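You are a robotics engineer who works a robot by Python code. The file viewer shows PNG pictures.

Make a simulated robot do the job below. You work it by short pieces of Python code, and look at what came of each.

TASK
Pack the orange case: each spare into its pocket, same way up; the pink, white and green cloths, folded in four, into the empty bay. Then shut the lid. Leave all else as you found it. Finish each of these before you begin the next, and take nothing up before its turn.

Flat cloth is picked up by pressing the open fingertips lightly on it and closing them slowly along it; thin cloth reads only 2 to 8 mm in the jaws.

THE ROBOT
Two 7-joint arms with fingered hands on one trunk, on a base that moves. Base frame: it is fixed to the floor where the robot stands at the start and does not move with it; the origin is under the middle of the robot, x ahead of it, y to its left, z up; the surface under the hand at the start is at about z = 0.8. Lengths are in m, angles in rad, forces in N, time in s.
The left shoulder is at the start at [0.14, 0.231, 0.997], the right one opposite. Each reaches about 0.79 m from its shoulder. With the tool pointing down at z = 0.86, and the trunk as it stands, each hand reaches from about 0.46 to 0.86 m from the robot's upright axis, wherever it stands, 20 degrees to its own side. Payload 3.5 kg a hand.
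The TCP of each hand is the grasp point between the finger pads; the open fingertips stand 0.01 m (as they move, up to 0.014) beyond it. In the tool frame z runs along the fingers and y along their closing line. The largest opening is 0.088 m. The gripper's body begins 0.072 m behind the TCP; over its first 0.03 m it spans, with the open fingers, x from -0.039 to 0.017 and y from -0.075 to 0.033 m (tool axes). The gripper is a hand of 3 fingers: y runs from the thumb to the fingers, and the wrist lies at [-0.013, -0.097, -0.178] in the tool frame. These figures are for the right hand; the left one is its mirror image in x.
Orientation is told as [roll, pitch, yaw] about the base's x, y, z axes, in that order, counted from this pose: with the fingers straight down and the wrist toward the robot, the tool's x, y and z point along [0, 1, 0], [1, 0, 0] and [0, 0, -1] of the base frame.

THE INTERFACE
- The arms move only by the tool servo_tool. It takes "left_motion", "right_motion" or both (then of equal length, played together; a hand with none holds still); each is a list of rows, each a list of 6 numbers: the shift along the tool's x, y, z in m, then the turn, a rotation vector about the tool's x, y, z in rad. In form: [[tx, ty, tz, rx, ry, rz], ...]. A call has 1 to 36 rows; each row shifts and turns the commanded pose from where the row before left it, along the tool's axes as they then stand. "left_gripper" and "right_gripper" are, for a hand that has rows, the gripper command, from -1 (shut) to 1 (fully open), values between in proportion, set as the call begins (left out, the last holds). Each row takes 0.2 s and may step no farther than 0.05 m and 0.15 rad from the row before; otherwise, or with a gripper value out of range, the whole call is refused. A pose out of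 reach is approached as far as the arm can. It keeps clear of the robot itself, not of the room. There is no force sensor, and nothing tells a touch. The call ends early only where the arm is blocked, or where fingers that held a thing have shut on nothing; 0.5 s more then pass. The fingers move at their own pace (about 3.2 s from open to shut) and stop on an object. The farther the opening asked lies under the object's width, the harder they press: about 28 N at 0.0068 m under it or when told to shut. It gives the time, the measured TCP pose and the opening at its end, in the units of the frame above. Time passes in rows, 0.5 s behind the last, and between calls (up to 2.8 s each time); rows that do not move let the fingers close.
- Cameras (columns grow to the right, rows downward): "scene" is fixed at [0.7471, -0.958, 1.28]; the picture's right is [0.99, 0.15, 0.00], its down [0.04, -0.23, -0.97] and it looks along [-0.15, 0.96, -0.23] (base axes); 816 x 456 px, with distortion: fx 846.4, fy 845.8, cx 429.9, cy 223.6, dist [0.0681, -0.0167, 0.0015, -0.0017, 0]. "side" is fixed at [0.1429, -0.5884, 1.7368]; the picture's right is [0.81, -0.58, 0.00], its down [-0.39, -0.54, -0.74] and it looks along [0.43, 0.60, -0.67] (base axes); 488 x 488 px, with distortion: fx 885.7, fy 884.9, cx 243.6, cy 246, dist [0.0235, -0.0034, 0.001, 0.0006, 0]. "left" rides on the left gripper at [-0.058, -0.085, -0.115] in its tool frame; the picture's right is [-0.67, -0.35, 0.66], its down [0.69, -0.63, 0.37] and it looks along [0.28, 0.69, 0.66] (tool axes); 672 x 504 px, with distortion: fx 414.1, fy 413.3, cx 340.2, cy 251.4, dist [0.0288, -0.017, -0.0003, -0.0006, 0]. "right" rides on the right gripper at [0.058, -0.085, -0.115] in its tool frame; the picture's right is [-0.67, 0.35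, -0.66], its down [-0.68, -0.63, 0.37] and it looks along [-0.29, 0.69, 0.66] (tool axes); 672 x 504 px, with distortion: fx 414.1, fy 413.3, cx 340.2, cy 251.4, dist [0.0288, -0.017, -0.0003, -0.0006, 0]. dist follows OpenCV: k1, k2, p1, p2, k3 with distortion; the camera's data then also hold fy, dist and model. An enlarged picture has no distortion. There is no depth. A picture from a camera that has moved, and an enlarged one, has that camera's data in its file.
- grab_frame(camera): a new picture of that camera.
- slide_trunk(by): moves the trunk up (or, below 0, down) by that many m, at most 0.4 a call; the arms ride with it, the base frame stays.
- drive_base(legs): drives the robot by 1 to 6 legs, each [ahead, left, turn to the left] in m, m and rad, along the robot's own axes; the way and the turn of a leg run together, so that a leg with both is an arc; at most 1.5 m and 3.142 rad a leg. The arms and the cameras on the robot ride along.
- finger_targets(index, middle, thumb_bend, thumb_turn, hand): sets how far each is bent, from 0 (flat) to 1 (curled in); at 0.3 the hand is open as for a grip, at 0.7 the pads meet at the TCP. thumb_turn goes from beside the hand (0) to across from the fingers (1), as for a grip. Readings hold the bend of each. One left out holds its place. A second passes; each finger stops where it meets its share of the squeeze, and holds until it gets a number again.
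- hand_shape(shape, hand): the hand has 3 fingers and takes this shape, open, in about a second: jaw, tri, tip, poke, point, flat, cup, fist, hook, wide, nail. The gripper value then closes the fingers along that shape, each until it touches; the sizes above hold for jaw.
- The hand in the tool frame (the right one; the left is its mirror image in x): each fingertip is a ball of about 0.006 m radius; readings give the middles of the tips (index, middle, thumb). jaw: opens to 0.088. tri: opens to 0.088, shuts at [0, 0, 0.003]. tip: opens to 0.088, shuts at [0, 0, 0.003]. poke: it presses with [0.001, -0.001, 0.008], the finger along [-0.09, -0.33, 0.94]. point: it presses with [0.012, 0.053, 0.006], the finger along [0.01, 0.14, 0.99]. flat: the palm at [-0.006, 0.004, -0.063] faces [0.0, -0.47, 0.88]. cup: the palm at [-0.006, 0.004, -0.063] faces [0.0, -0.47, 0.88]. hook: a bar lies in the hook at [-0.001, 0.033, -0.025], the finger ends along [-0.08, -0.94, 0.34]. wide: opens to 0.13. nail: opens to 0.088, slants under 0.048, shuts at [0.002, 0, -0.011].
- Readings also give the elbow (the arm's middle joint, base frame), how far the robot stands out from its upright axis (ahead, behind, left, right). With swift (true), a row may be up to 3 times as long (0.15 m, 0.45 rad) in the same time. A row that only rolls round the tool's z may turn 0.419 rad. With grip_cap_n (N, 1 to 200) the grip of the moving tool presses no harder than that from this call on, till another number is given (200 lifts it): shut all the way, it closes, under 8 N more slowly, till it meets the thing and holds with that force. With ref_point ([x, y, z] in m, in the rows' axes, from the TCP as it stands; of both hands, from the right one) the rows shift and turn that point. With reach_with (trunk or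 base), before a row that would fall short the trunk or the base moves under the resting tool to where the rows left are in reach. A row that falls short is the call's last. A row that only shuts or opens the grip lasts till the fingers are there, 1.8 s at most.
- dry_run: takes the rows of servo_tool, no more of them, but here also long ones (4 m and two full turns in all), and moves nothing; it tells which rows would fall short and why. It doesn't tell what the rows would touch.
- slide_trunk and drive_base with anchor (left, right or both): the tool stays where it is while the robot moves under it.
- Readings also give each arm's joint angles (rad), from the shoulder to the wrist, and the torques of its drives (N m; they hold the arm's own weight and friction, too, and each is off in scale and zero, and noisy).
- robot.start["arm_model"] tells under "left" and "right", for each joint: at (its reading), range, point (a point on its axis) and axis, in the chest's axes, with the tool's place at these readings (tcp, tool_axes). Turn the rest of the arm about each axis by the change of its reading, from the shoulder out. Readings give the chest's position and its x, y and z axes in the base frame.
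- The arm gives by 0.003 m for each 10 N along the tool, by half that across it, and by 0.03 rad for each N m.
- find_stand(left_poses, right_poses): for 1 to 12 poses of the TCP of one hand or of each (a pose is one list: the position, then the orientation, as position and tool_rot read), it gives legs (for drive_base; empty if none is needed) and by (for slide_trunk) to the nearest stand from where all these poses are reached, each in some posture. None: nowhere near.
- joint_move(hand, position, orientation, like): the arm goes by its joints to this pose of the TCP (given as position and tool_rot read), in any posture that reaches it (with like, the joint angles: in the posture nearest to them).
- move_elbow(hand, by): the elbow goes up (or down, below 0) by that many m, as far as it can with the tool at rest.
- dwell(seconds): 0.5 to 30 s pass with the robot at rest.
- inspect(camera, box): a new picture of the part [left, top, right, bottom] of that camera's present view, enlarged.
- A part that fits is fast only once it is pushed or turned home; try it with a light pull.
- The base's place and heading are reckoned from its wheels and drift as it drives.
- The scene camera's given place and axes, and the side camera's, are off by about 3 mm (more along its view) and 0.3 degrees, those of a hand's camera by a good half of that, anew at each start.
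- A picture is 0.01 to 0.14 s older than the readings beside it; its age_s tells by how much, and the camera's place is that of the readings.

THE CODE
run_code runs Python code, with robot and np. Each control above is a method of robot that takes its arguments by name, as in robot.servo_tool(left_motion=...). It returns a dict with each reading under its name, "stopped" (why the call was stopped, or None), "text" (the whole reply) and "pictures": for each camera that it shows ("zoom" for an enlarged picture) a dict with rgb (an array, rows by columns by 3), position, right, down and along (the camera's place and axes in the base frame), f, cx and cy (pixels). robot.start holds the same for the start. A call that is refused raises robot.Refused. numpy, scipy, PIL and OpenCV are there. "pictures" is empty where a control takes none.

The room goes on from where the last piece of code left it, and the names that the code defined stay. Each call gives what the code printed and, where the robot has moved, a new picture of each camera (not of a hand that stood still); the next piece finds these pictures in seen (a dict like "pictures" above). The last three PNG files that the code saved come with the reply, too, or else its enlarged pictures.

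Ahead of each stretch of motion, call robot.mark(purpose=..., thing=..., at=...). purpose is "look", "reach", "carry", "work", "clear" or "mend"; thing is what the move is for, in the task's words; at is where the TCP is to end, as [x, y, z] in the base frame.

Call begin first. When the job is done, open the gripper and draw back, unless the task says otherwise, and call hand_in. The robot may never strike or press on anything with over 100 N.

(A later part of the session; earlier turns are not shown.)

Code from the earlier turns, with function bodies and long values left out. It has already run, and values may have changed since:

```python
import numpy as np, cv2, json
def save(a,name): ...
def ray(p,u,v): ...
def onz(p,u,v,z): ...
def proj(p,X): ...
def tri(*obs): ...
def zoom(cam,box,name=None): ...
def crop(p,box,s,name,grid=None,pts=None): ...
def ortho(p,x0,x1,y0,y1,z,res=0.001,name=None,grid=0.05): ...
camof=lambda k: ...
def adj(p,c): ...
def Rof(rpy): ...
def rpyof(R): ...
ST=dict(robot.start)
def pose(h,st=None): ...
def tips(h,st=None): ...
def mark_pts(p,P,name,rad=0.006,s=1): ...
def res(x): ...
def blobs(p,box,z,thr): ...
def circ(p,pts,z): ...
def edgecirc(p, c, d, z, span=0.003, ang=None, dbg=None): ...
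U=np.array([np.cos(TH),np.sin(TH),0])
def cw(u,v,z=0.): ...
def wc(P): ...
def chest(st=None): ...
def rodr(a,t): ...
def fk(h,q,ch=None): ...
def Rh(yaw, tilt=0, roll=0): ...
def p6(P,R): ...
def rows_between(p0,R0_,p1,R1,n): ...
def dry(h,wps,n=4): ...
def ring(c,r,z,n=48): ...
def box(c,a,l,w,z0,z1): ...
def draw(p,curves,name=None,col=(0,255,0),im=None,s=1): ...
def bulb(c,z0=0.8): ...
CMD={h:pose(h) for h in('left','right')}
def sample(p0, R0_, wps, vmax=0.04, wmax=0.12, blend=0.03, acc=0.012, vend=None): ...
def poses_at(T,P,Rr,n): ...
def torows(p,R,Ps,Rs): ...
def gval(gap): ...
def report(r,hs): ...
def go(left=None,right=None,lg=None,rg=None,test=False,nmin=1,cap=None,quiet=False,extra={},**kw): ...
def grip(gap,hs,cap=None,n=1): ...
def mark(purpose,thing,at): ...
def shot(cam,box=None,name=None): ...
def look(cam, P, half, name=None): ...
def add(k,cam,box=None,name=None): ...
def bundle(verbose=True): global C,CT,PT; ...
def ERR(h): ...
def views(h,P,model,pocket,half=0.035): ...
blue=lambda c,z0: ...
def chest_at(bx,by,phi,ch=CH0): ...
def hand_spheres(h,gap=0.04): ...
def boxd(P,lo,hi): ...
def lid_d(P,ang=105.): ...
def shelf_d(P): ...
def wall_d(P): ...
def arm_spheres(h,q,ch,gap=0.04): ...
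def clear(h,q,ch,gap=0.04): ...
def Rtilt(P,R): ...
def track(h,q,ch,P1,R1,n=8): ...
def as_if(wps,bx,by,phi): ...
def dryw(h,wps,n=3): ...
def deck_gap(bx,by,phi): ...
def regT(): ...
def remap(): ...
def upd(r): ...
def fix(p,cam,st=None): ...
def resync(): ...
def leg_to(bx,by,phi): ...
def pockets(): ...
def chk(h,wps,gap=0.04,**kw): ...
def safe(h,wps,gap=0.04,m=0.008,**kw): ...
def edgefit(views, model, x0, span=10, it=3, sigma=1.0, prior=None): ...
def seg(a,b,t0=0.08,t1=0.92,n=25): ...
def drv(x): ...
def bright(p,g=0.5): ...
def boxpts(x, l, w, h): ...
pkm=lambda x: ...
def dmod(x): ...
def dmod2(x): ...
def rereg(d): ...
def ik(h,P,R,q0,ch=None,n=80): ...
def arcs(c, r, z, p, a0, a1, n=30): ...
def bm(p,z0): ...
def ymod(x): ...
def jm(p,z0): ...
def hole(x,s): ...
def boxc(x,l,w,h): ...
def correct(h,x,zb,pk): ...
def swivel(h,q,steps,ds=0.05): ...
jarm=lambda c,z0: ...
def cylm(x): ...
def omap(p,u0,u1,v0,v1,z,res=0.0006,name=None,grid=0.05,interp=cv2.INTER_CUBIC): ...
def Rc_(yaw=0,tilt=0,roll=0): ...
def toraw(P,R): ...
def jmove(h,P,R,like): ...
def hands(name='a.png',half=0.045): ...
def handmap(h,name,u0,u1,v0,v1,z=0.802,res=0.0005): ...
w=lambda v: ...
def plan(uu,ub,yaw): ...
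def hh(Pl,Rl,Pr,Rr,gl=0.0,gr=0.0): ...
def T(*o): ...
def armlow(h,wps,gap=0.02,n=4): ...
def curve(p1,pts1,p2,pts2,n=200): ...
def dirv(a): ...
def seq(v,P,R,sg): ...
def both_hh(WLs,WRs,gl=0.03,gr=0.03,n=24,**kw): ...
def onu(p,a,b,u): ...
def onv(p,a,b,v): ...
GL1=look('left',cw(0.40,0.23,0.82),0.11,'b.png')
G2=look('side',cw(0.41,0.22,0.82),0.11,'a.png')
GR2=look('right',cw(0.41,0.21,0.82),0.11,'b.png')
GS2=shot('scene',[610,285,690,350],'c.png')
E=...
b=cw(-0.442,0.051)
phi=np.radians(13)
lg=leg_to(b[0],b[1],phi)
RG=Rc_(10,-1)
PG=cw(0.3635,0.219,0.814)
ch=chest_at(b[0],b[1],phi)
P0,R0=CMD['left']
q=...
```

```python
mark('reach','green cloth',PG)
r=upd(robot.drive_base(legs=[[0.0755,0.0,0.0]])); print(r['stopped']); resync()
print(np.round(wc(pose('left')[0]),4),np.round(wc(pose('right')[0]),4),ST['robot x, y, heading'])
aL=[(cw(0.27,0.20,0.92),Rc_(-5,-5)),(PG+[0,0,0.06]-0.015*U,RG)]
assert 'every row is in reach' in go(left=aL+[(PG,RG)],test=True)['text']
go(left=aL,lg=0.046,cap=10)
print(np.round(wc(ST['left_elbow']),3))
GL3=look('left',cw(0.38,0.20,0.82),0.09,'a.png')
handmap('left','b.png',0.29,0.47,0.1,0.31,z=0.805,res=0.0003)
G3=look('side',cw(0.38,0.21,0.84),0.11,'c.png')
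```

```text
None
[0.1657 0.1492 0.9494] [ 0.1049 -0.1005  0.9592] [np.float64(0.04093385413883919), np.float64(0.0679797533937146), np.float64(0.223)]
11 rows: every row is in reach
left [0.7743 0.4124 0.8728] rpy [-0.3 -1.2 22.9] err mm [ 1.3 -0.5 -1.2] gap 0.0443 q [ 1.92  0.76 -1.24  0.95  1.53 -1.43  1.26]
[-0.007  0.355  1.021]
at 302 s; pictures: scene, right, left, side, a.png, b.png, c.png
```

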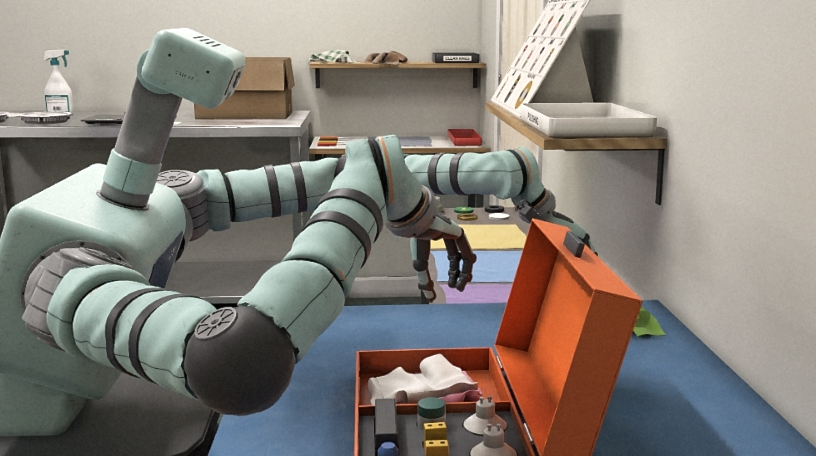

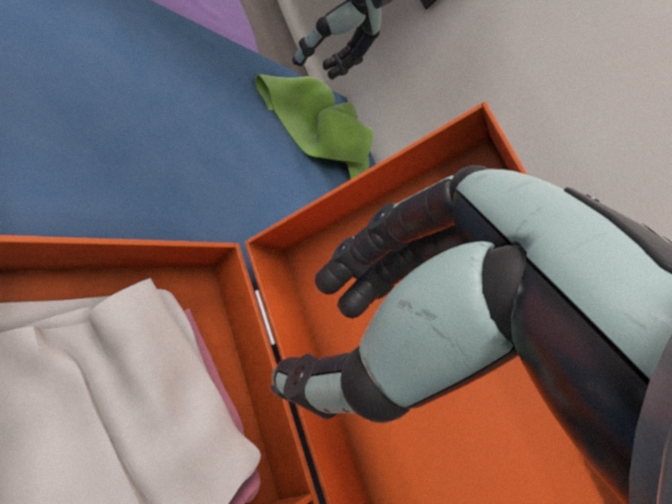

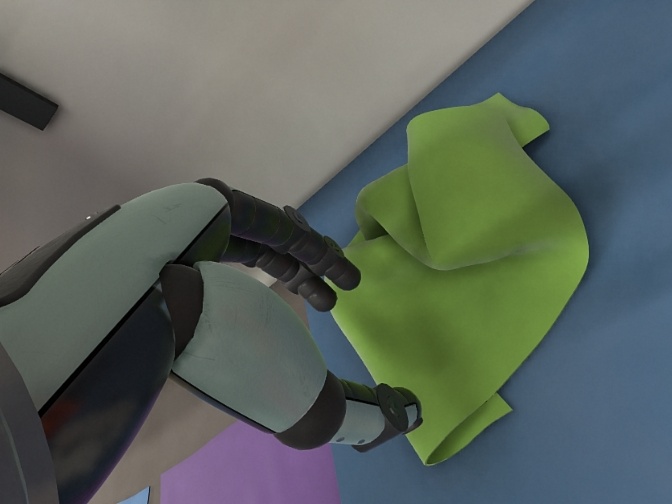

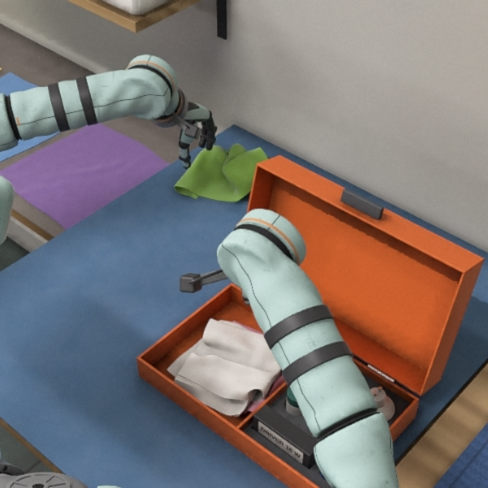

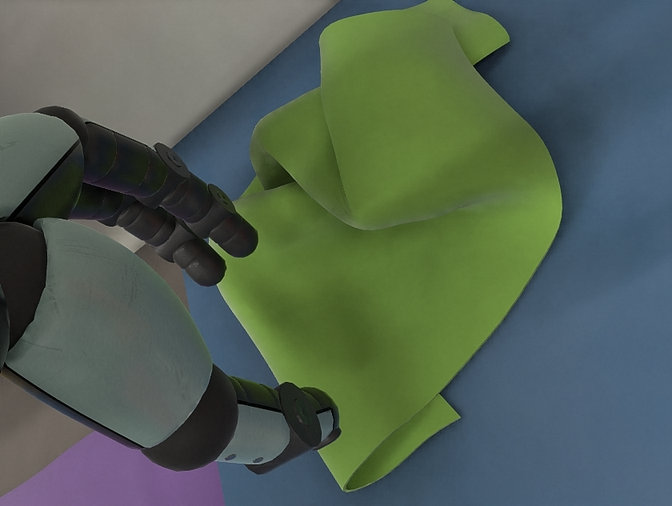

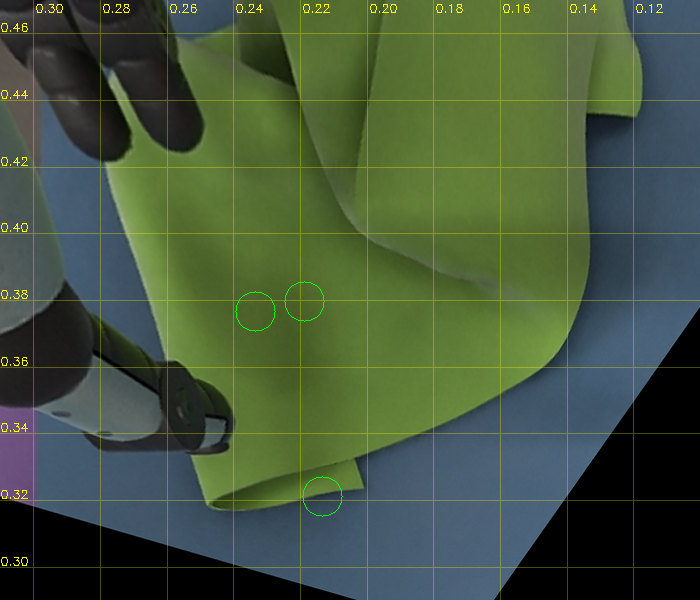

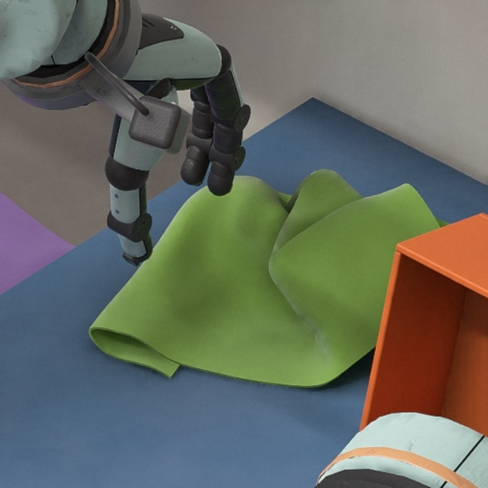

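```python
RG=Rc_(16,-2); PG=cw(0.3668,0.2205,0.8138)
assert 'every row is in reach' in go(left=[(PG,RG)],test=True)['text']
mark('reach','green cloth',PG)
go(left=[(PG+[0,0,0.03]-0.002*U,RG,0.016),(PG,RG,0.009)],acc=0.006,blend=0.01)
print(ERR('left'),[np.round(wc(t),4) for t in tips('left')])
look('left',PG,0.055,'a.png'); look('side',PG,0.06,'c.png')
```

```text
4 rows: every row is in reach
left [0.7917 0.4182 0.8129] rpy [-0.1 -2.  29.1] err mm [ 1.2 -0.3 -0.9] gap 0.0443 q [ 1.85  0.65 -1.27  0.79  1.41 -1.33  1.32]
[ 0.00123662 -0.00028089 -0.0009    ] [array([0.3976, 0.2235, 0.8103]), array([0.3931, 0.2378, 0.8117]), array([0.3399, 0.2132, 0.8089])]
at 304 s; pictures: scene, left, side, a.png, c.png
```

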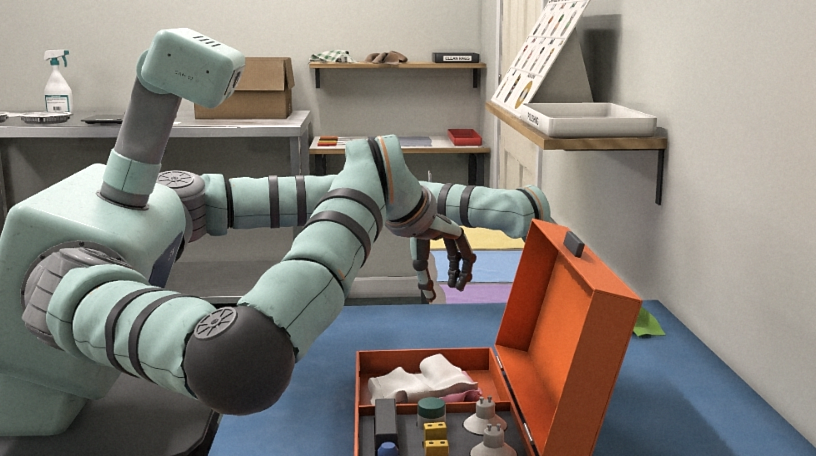

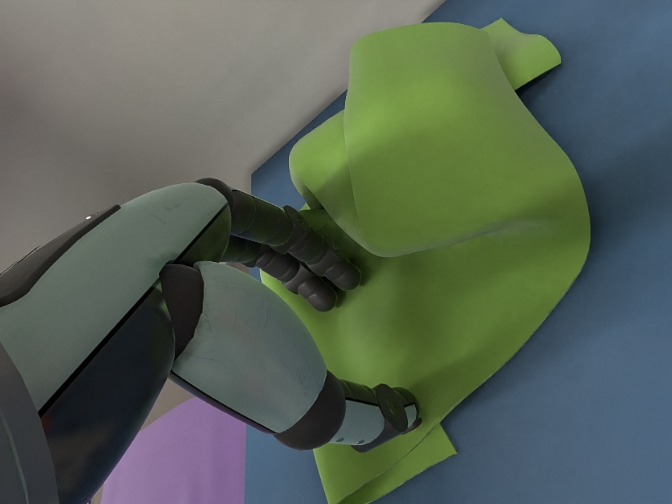

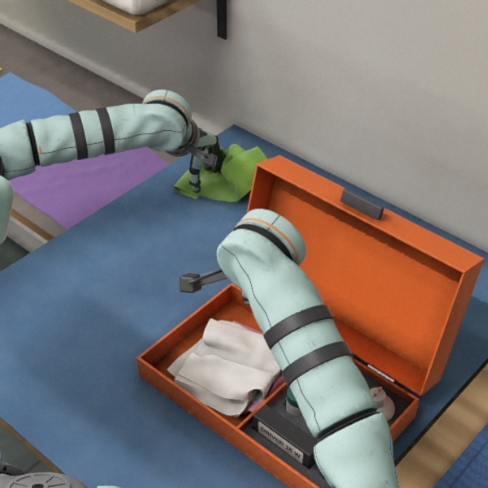

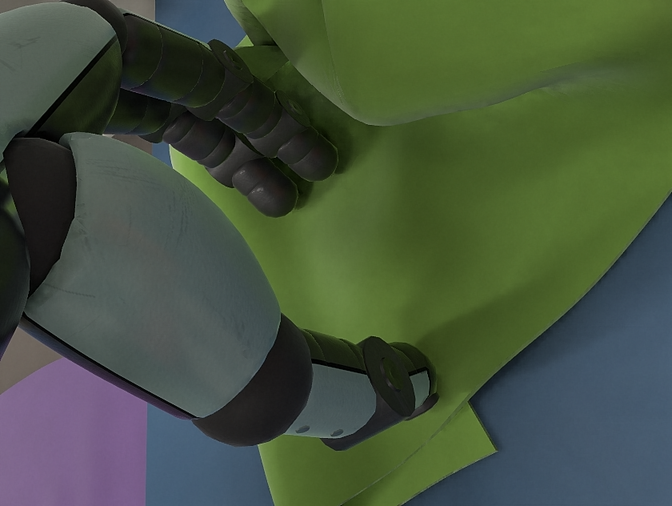

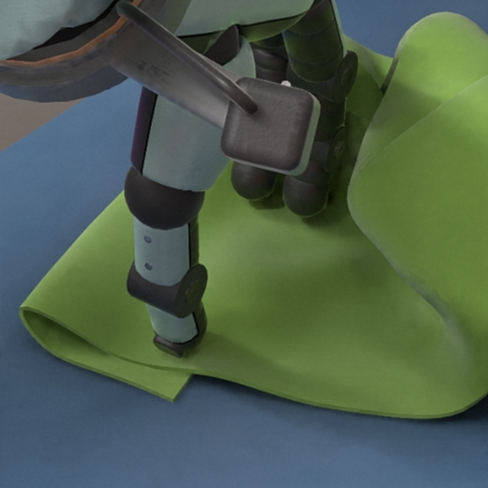

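```python
try:
    go(left=[(PG+[0,0,-0.0013],Rc_(16,-1.2))],lg=0,cap=10,nmin=2)
except RuntimeError as e: print(e)
if ST['left_finger_gap']>0.012: grip(0,'left',cap=10)
print(ST['left_fingertips'],ST['time_s'])
look('left',PG,0.055,'a.png'); look('side',PG,0.07,'c.png')
```

```text
left [0.7911 0.4179 0.8125] rpy [ 0.1 -1.4 29.1] err mm [ 0.6 -0.6  0. ] gap 0.0264 q [ 1.85  0.64 -1.27  0.77  1.42 -1.34  1.31]
left [0.7912 0.4179 0.8128] rpy [ 0.1 -1.4 29.1] err mm [ 0.7 -0.6  0.3] gap 0.0 q [ 1.86  0.64 -1.27  0.77  1.42 -1.34  1.31]
  tips [[-0.0048, 0.0026, 0.0039], [0.0103, 0.0059, 0.0051], [0.0003, -0.0135, 0.0047]]
[[-0.0048, 0.0026, 0.0039], [0.0103, 0.0059, 0.0051], [0.0003, -0.0135, 0.0047]] 305.2
at 306 s; pictures: scene, left, side, a.png, c.png
```

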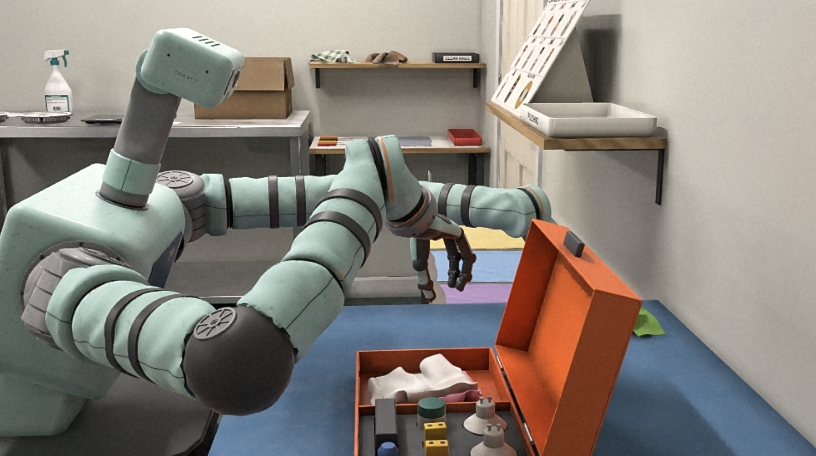

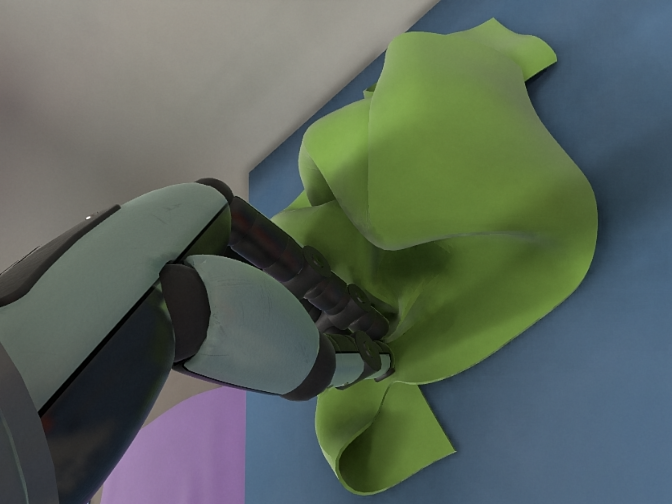

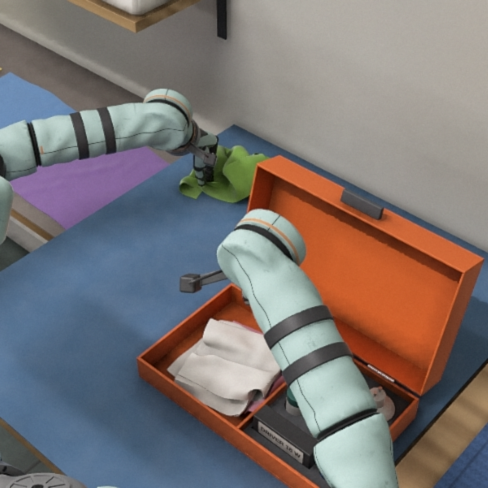

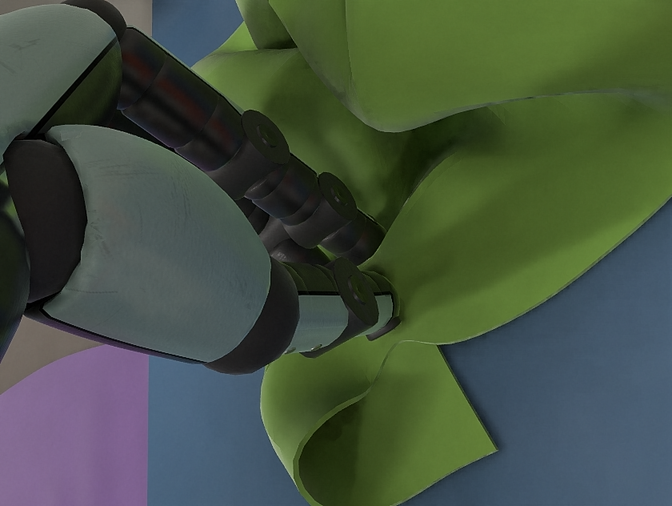

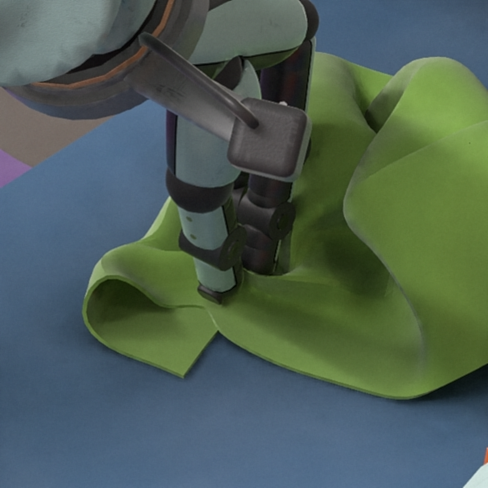

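```python
Pl,Rl=CMD['left']
L1=[(Pl+[0,0,0.03]-0.004*U,Rl,0.008),(cw(0.32,0.225,0.91),Rc_(10,-4),0.018),(cw(0.22,0.23,0.955),Rc_(0,-8),0.022)]
assert 'every row is in reach' in go(left=L1,test=True)['text']
chk('left',[w[:2] for w in L1])
mark('work','green cloth',cw(0.11,0.2,0.82))
go(left=L1,cap=7,blend=0.02,acc=0.006)
G4=look('side',cw(0.29,0.21,0.87),0.17,'a.png')
GR4=look('right',cw(0.29,0.21,0.87),0.17,'b.png')
```

```text
14 rows: every row is in reach
left lid (np.float64(0.114), 'sphere', 18, 'row', 0) shelf 0.086 lowest arm 0.886 ikerr 0.000 [ 1.89  1.21 -1.08  1.78  1.63 -1.65  1.53]
left [0.6457 0.3953 0.9541] rpy [ 0.  -8.  13.1] err mm [ 0.4  0.6 -0.9] gap 0.0 q [ 1.98  1.24 -1.21  1.78  1.64 -1.57  1.53]
at 311 s; pictures: scene, left, side, a.png, b.png
```

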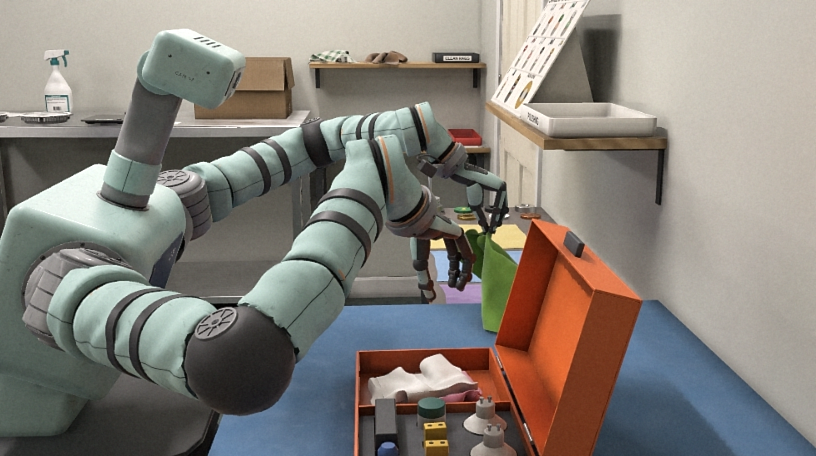

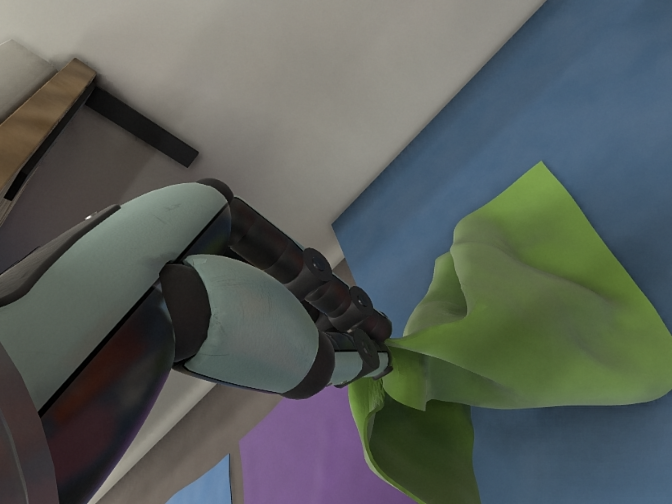

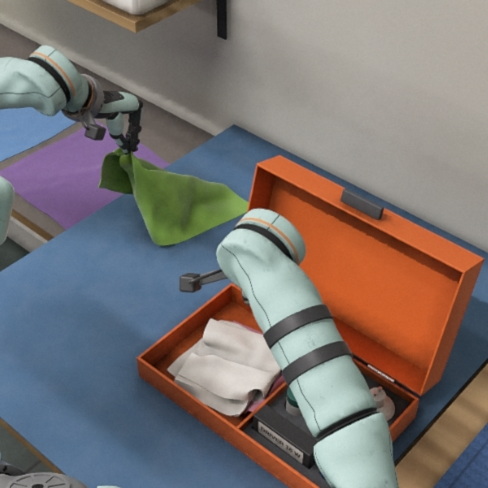

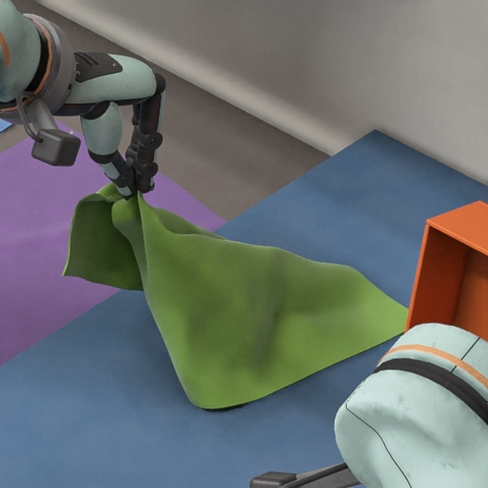

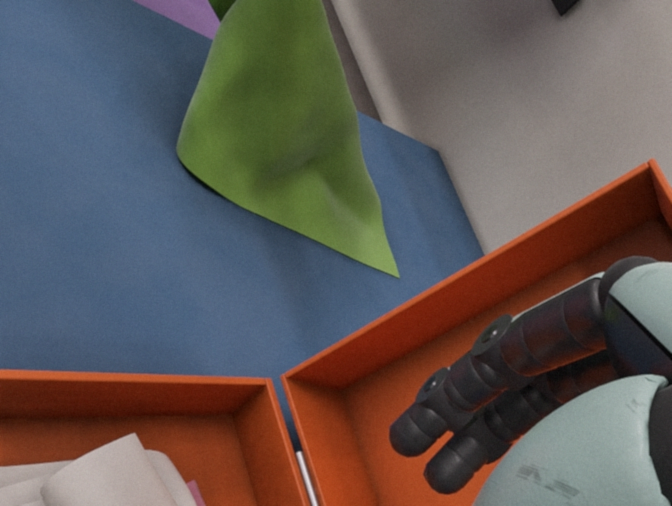

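```python
pL=seen['left']
print('far corner',T((pL,542,161),(GR4,399,277)))
print('foot',T((G4,203,408),(GR4,180,155)),np.round(wc(onz(G4,205,409,0.802)),4))
S4=look('scene',cw(0.23,0.2,0.88),0.1,'a.png')
look('side',cw(0.22,0.16,0.81),0.05,'b.png')
look('side',cw(0.2,0.24,0.92),0.07,'c.png')
```

```text
far corner (array([0.3694, 0.108 , 0.8028]), array([0.0004, 0.0004]))
foot (array([0.2011, 0.1679, 0.8026]), array([0.0003, 0.0003])) [0.2015 0.1666 0.802 ]
at 311 s; pictures: a.png, b.png, c.png
```

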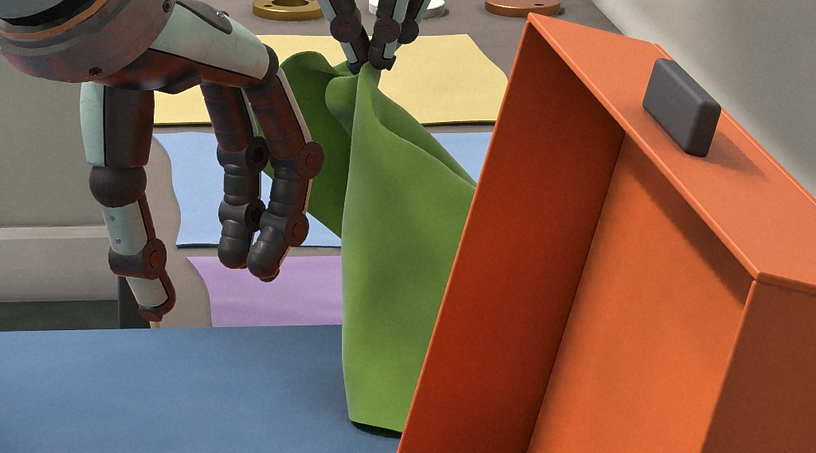

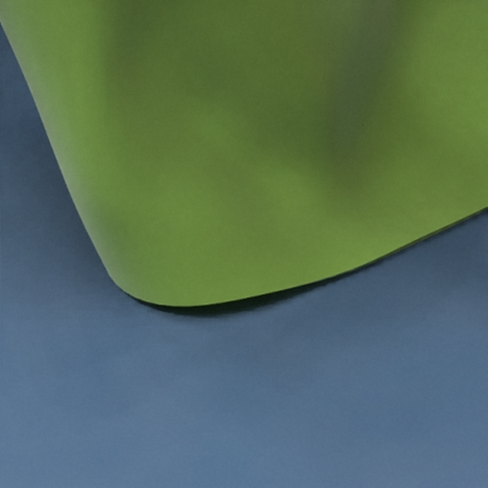

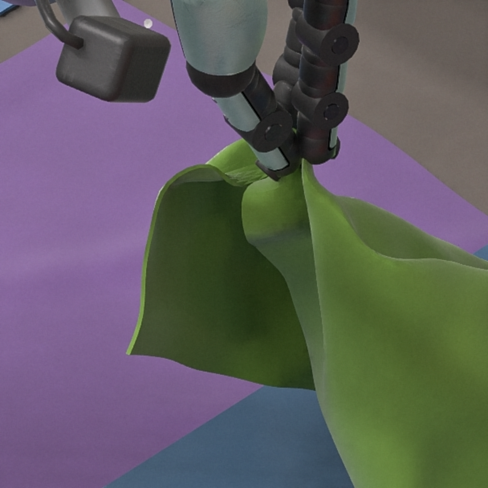

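```python
L1=[(cw(0.16,0.21,1.04),Rc_(0,-14),0.022),(cw(0.085,0.19,1.085),Rc_(0,-20),0.02)]
assert 'every row is in reach' in go(left=L1,test=True)['text']
chk('left',[w[:2] for w in L1]); print(hh(*L1[-1][:2],*CMD['right']))
mark('work','green cloth',L1[-1][0])
go(left=L1,cap=7,blend=0.03,acc=0.006)
G4=look('side',cw(0.09,0.19,0.95),0.17,'a.png')
S4=look('scene',cw(0.09,0.19,0.95),0.17,'b.png')
GR4=look('right',cw(0.09,0.19,0.93),0.17,'c.png')
```

```text
11 rows: every row is in reach
left lid (np.float64(0.196), 'sphere', 18, 'row', 0) shelf 0.110 lowest arm 0.944 ikerr 0.000 [ 2.36  1.34 -1.15  2.16  1.96 -1.96  1.98]
(np.float64(0.226), 18, 18)
left [0.5235 0.326  1.0838] rpy [ -0.1 -19.7  13.2] err mm [ 0.8  0.6 -1.2] gap 0.0 q [ 2.38  1.35 -1.17  2.15  1.95 -1.94  1.98]
at 315 s; pictures: scene, left, side, a.png, b.png, c.png
```

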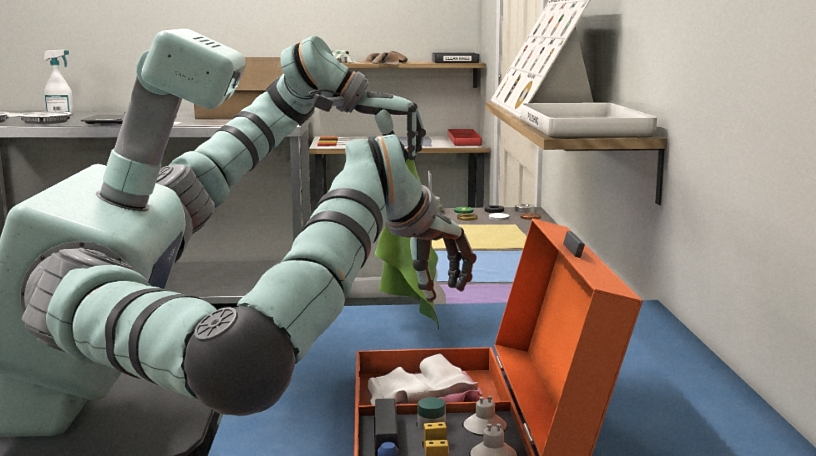

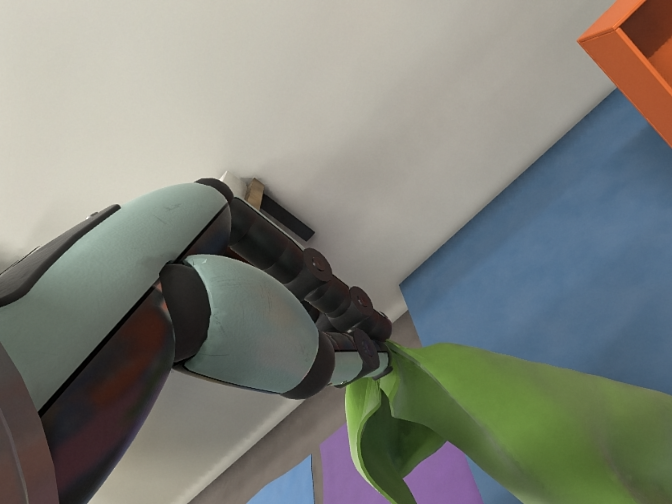

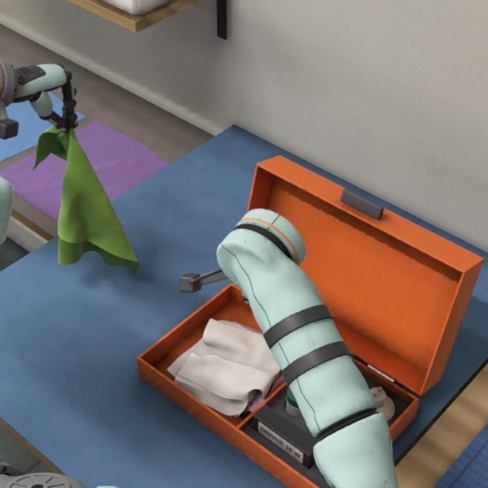

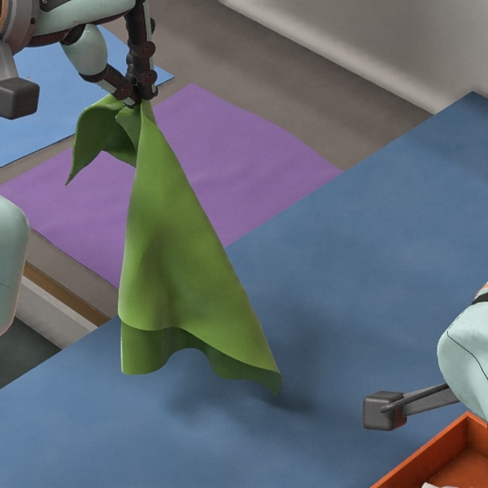

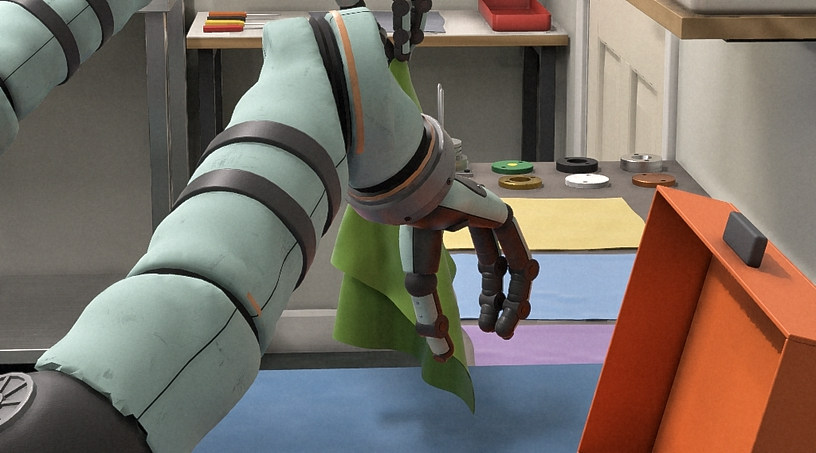

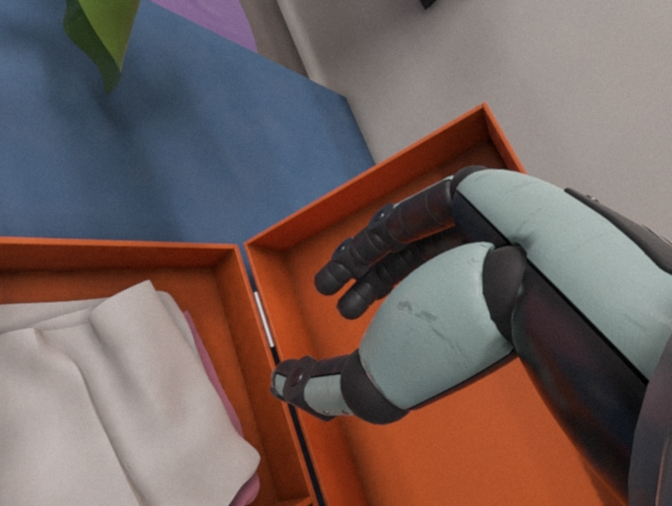

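```python
print('C3',T((G4,278,396),(S4,474,412)))
print('bottom edge'); _=curve(G4,[(255,380),(222,378),(205,352),(180,350),(150,372),(124,373)],S4,[(474,412),(465,398),(440,388),(423,378),(420,358),(400,350),(370,348),(334,339)])
print('right edge'); _=curve(G4,[(260,367),(220,350),(180,328),(150,330),(120,318)],S4,[(470,385),(445,350),(412,322),(385,295),(355,275),(332,258)])
print('C1',onv(G4,66,184,0.25),onv(G4,66,184,0.28))
look('left',cw(0.07,0.22,1.0),0.09,'a.png'); look('side',cw(0.09,0.19,0.87),0.09,'b.png')
print([np.round(wc(t),4) for t in tips('left')])
```

```text
C3 (array([0.1301, 0.1375, 0.8163]), array([0.0069, 0.0069]))
bottom edge
(255, 380) [429. 382.] [0.1016 0.132  0.8476] 0.0
(222, 378) [386. 349.] [0.0698 0.1283 0.8746] 0.0
(205, 352) [420. 361.] [0.0985 0.1825 0.8466] 0.0
(180, 350) [431. 382.] [0.1094 0.2284 0.8133] 0.0
(150, 372) [355. 344.] [0.049  0.1836 0.8608] 0.0001
(124, 373) [337. 340.] [0.036  0.197  0.8604] 0.0
right edge
(260, 367) [336. 261.] [0.0334 0.0391 0.966 ] 0.0
(220, 350) [340. 264.] [0.0371 0.0828 0.9515] 0.0
(180, 328) [361. 279.] [0.0533 0.1454 0.9227] 0.0
(150, 330) [332. 258.] [0.0309 0.1466 0.9376] 0.0018
(120, 318) [332. 258.] [0.0313 0.1801 0.9284] 0.0018
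C1 [0.0528 0.25   0.9938] [0.0716 0.28   0.968 ]
[array([0.0859, 0.1849, 1.0821]), array([0.0873, 0.2001, 1.0822]), array([0.0785, 0.1911, 1.0764])]
at 316 s; pictures: a.png, b.png
```

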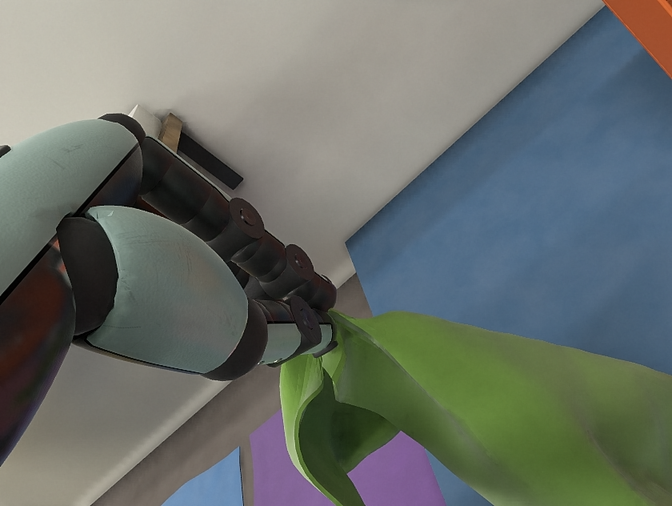

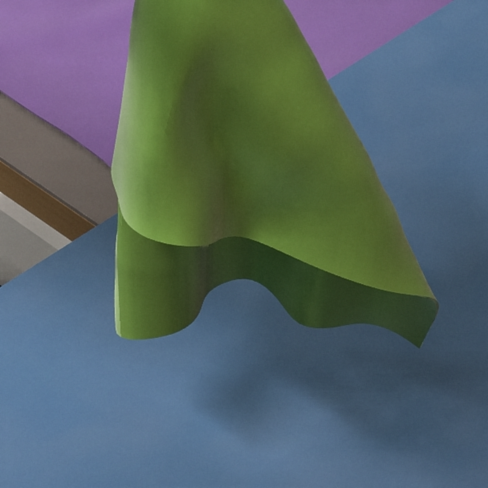

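```python
L1=[(cw(0.14,0.265,1.085),Rc_(0,-18),0.02),(cw(0.165,0.262,1.06),Rc_(0,-16),0.016),(cw(0.17,0.215,1.015),Rc_(-3,-12),0.022),(cw(0.17,0.15,0.94),Rc_(-8,-8),0.024),(cw(0.17,0.09,0.872),Rc_(-12,-4),0.02),(cw(0.168,0.062,0.838),Rc_(-15,-2),0.012)]
chk('left',[w[:2] for w in L1]); print([round(float(hh(w[0],w[1],*CMD['right'],0,0.03)[0]),3) for w in L1])
print(go(left=L1,test=True)['text'][:200])
```

```text
left lid (np.float64(0.036), 'sphere', 2, 'row', 12) shelf 0.130 lowest arm 0.896 ikerr 0.000 [ 1.86  0.83 -1.25  1.81  1.47 -1.56  1.67]
[0.298, 0.282, 0.229, 0.161, 0.109, 0.091]
23 rows: every row is in reach
every row is in reach
left fingertips at the last pose, as now bent (base frame): [[0.634, 0.209, 0.835], [0.637, 0.225, 0.834], [0.627, 0.216, 0.833]]
at 316 s; pictures: scene, side
```

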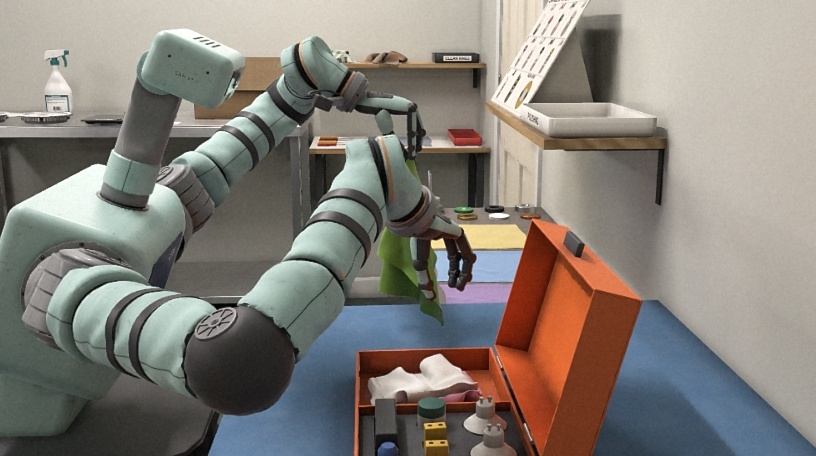

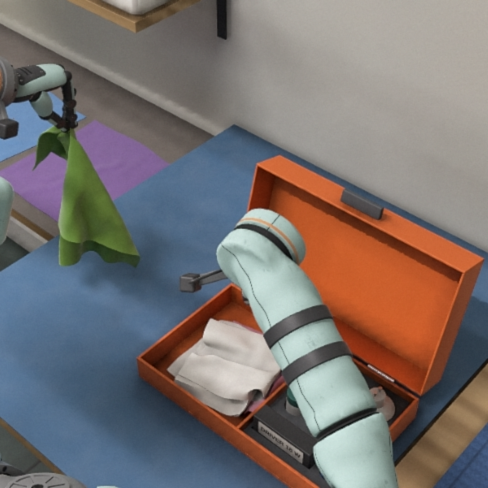

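```python
mark('work','green cloth',L1[-1][0])
go(left=L1,cap=7,blend=0.02,acc=0.006)
G4=look('side',cw(0.16,0.17,0.82),0.16,'a.png')
GR4=look('right',cw(0.17,0.17,0.82),0.16,'b.png')
handmap('left','c.png',0.05,0.3,0.0,0.32,z=0.808,res=0.0004)
```

```text
left [0.6334 0.219  0.837 ] rpy [-0.1 -2.2 -1.9] err mm [ 1.  -0.3 -1. ] gap 0.0 q [ 1.89  0.84 -1.3   1.81  1.46 -1.52  1.68]
at 322 s; pictures: scene, left, side, a.png, b.png, c.png
```

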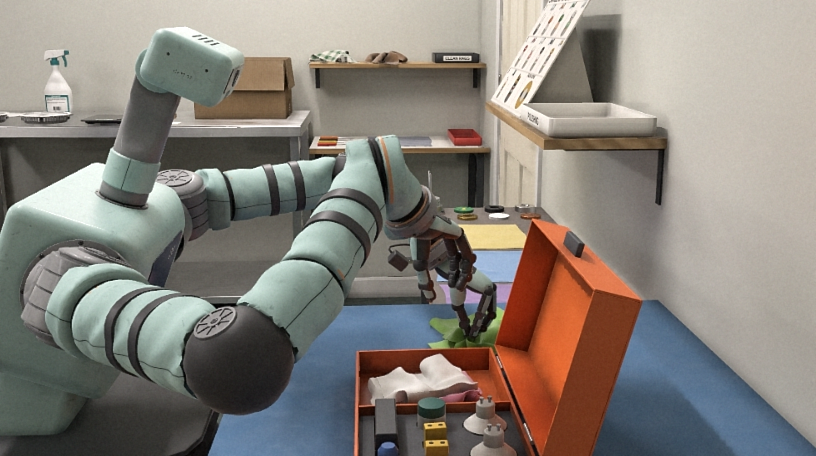

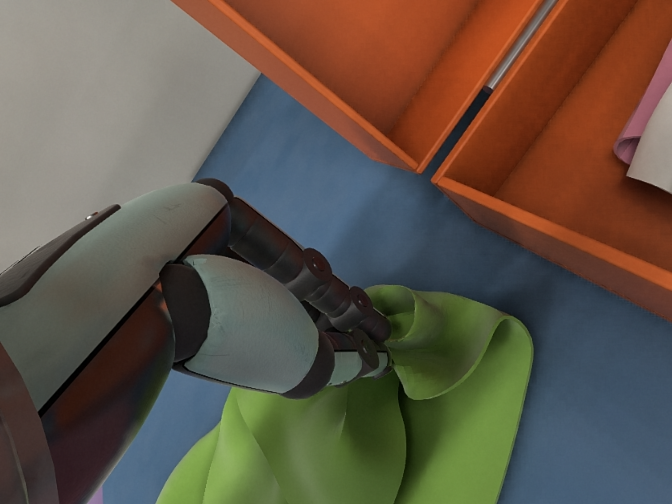

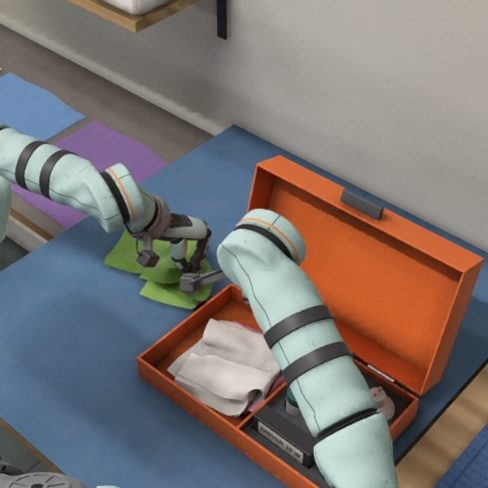

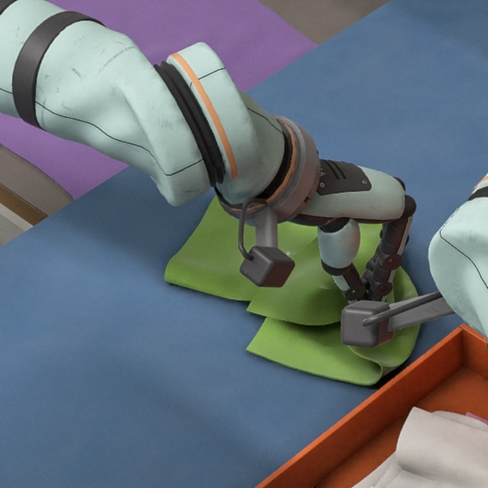

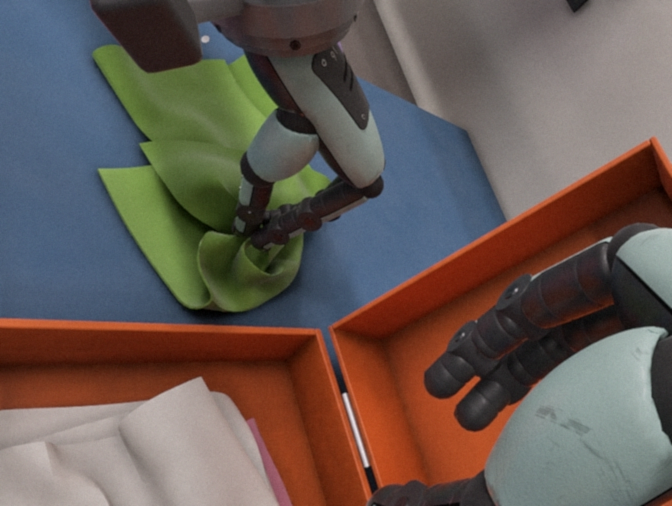

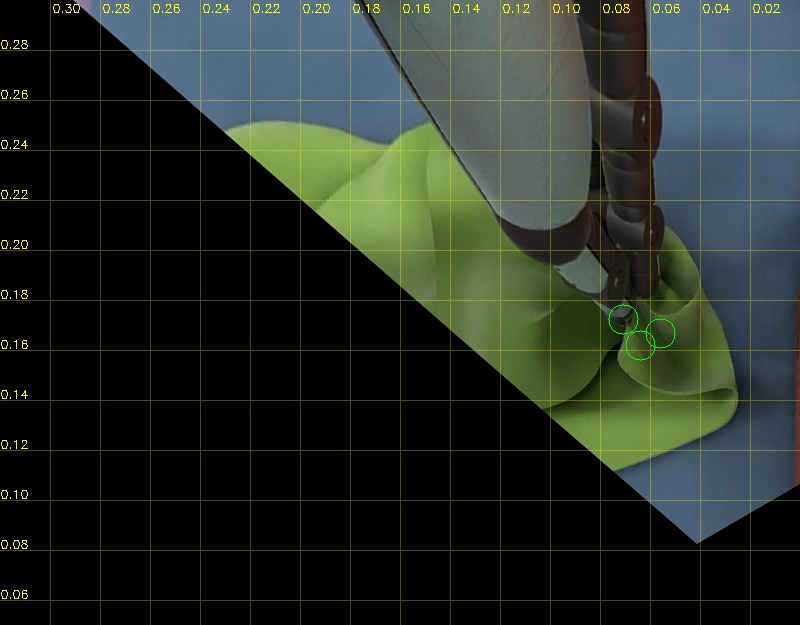

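```python
print('C2',T((G4,247,349),(GR4,98,169)),'C1',T((G4,247,310),(GR4,140,144)),'fold',T((G4,166,280),(GR4,93,55)))
Pl,Rl=CMD['left']
mark('clear','green cloth',cw(0.13,0.25,0.93))
go(left=[(Pl+[0,0,-0.004],Rl)],lg=0.03,cap=15,nmin=4)
L1=[(Pl+[0,0,0.05],Rl,0.018),(cw(0.15,0.15,0.925),Rc_(-20,-3),0.03),(cw(0.125,0.25,0.93),Rc_(-25,-3),0.03)]
go(left=L1,lg=0.046,blend=0.025)
G5=look('side',cw(0.17,0.17,0.82),0.16,'a.png')
GR5=look('right',cw(0.17,0.17,0.82),0.16,'b.png')
handmap('left','c.png',0.05,0.32,0.0,0.32,z=0.808,res=0.0004)
GL5=seen['left']
```

```text
C2 (array([0.1093, 0.1176, 0.7954]), array([0.0012, 0.0012])) C1 (array([0.1389, 0.1499, 0.7884]), array([0.0007, 0.0007])) fold (array([0.1207, 0.2078, 0.7928]), array([0.0003, 0.0003]))
left [0.6332 0.2198 0.833 ] rpy [-0.1 -2.2 -1.9] err mm [ 0.8  0.5 -1. ] gap 0.0291 q [ 1.88  0.84 -1.3   1.81  1.45 -1.51  1.68]
left [0.5488 0.3929 0.9287] rpy [ -0.1  -3.2 -12.1] err mm [ 0.6  0.1 -1.3] gap 0.045 q [ 1.76  1.52 -1.02  2.07  1.85 -1.33  1.02]
at 326 s; pictures: scene, left, side, a.png, b.png, c.png
```

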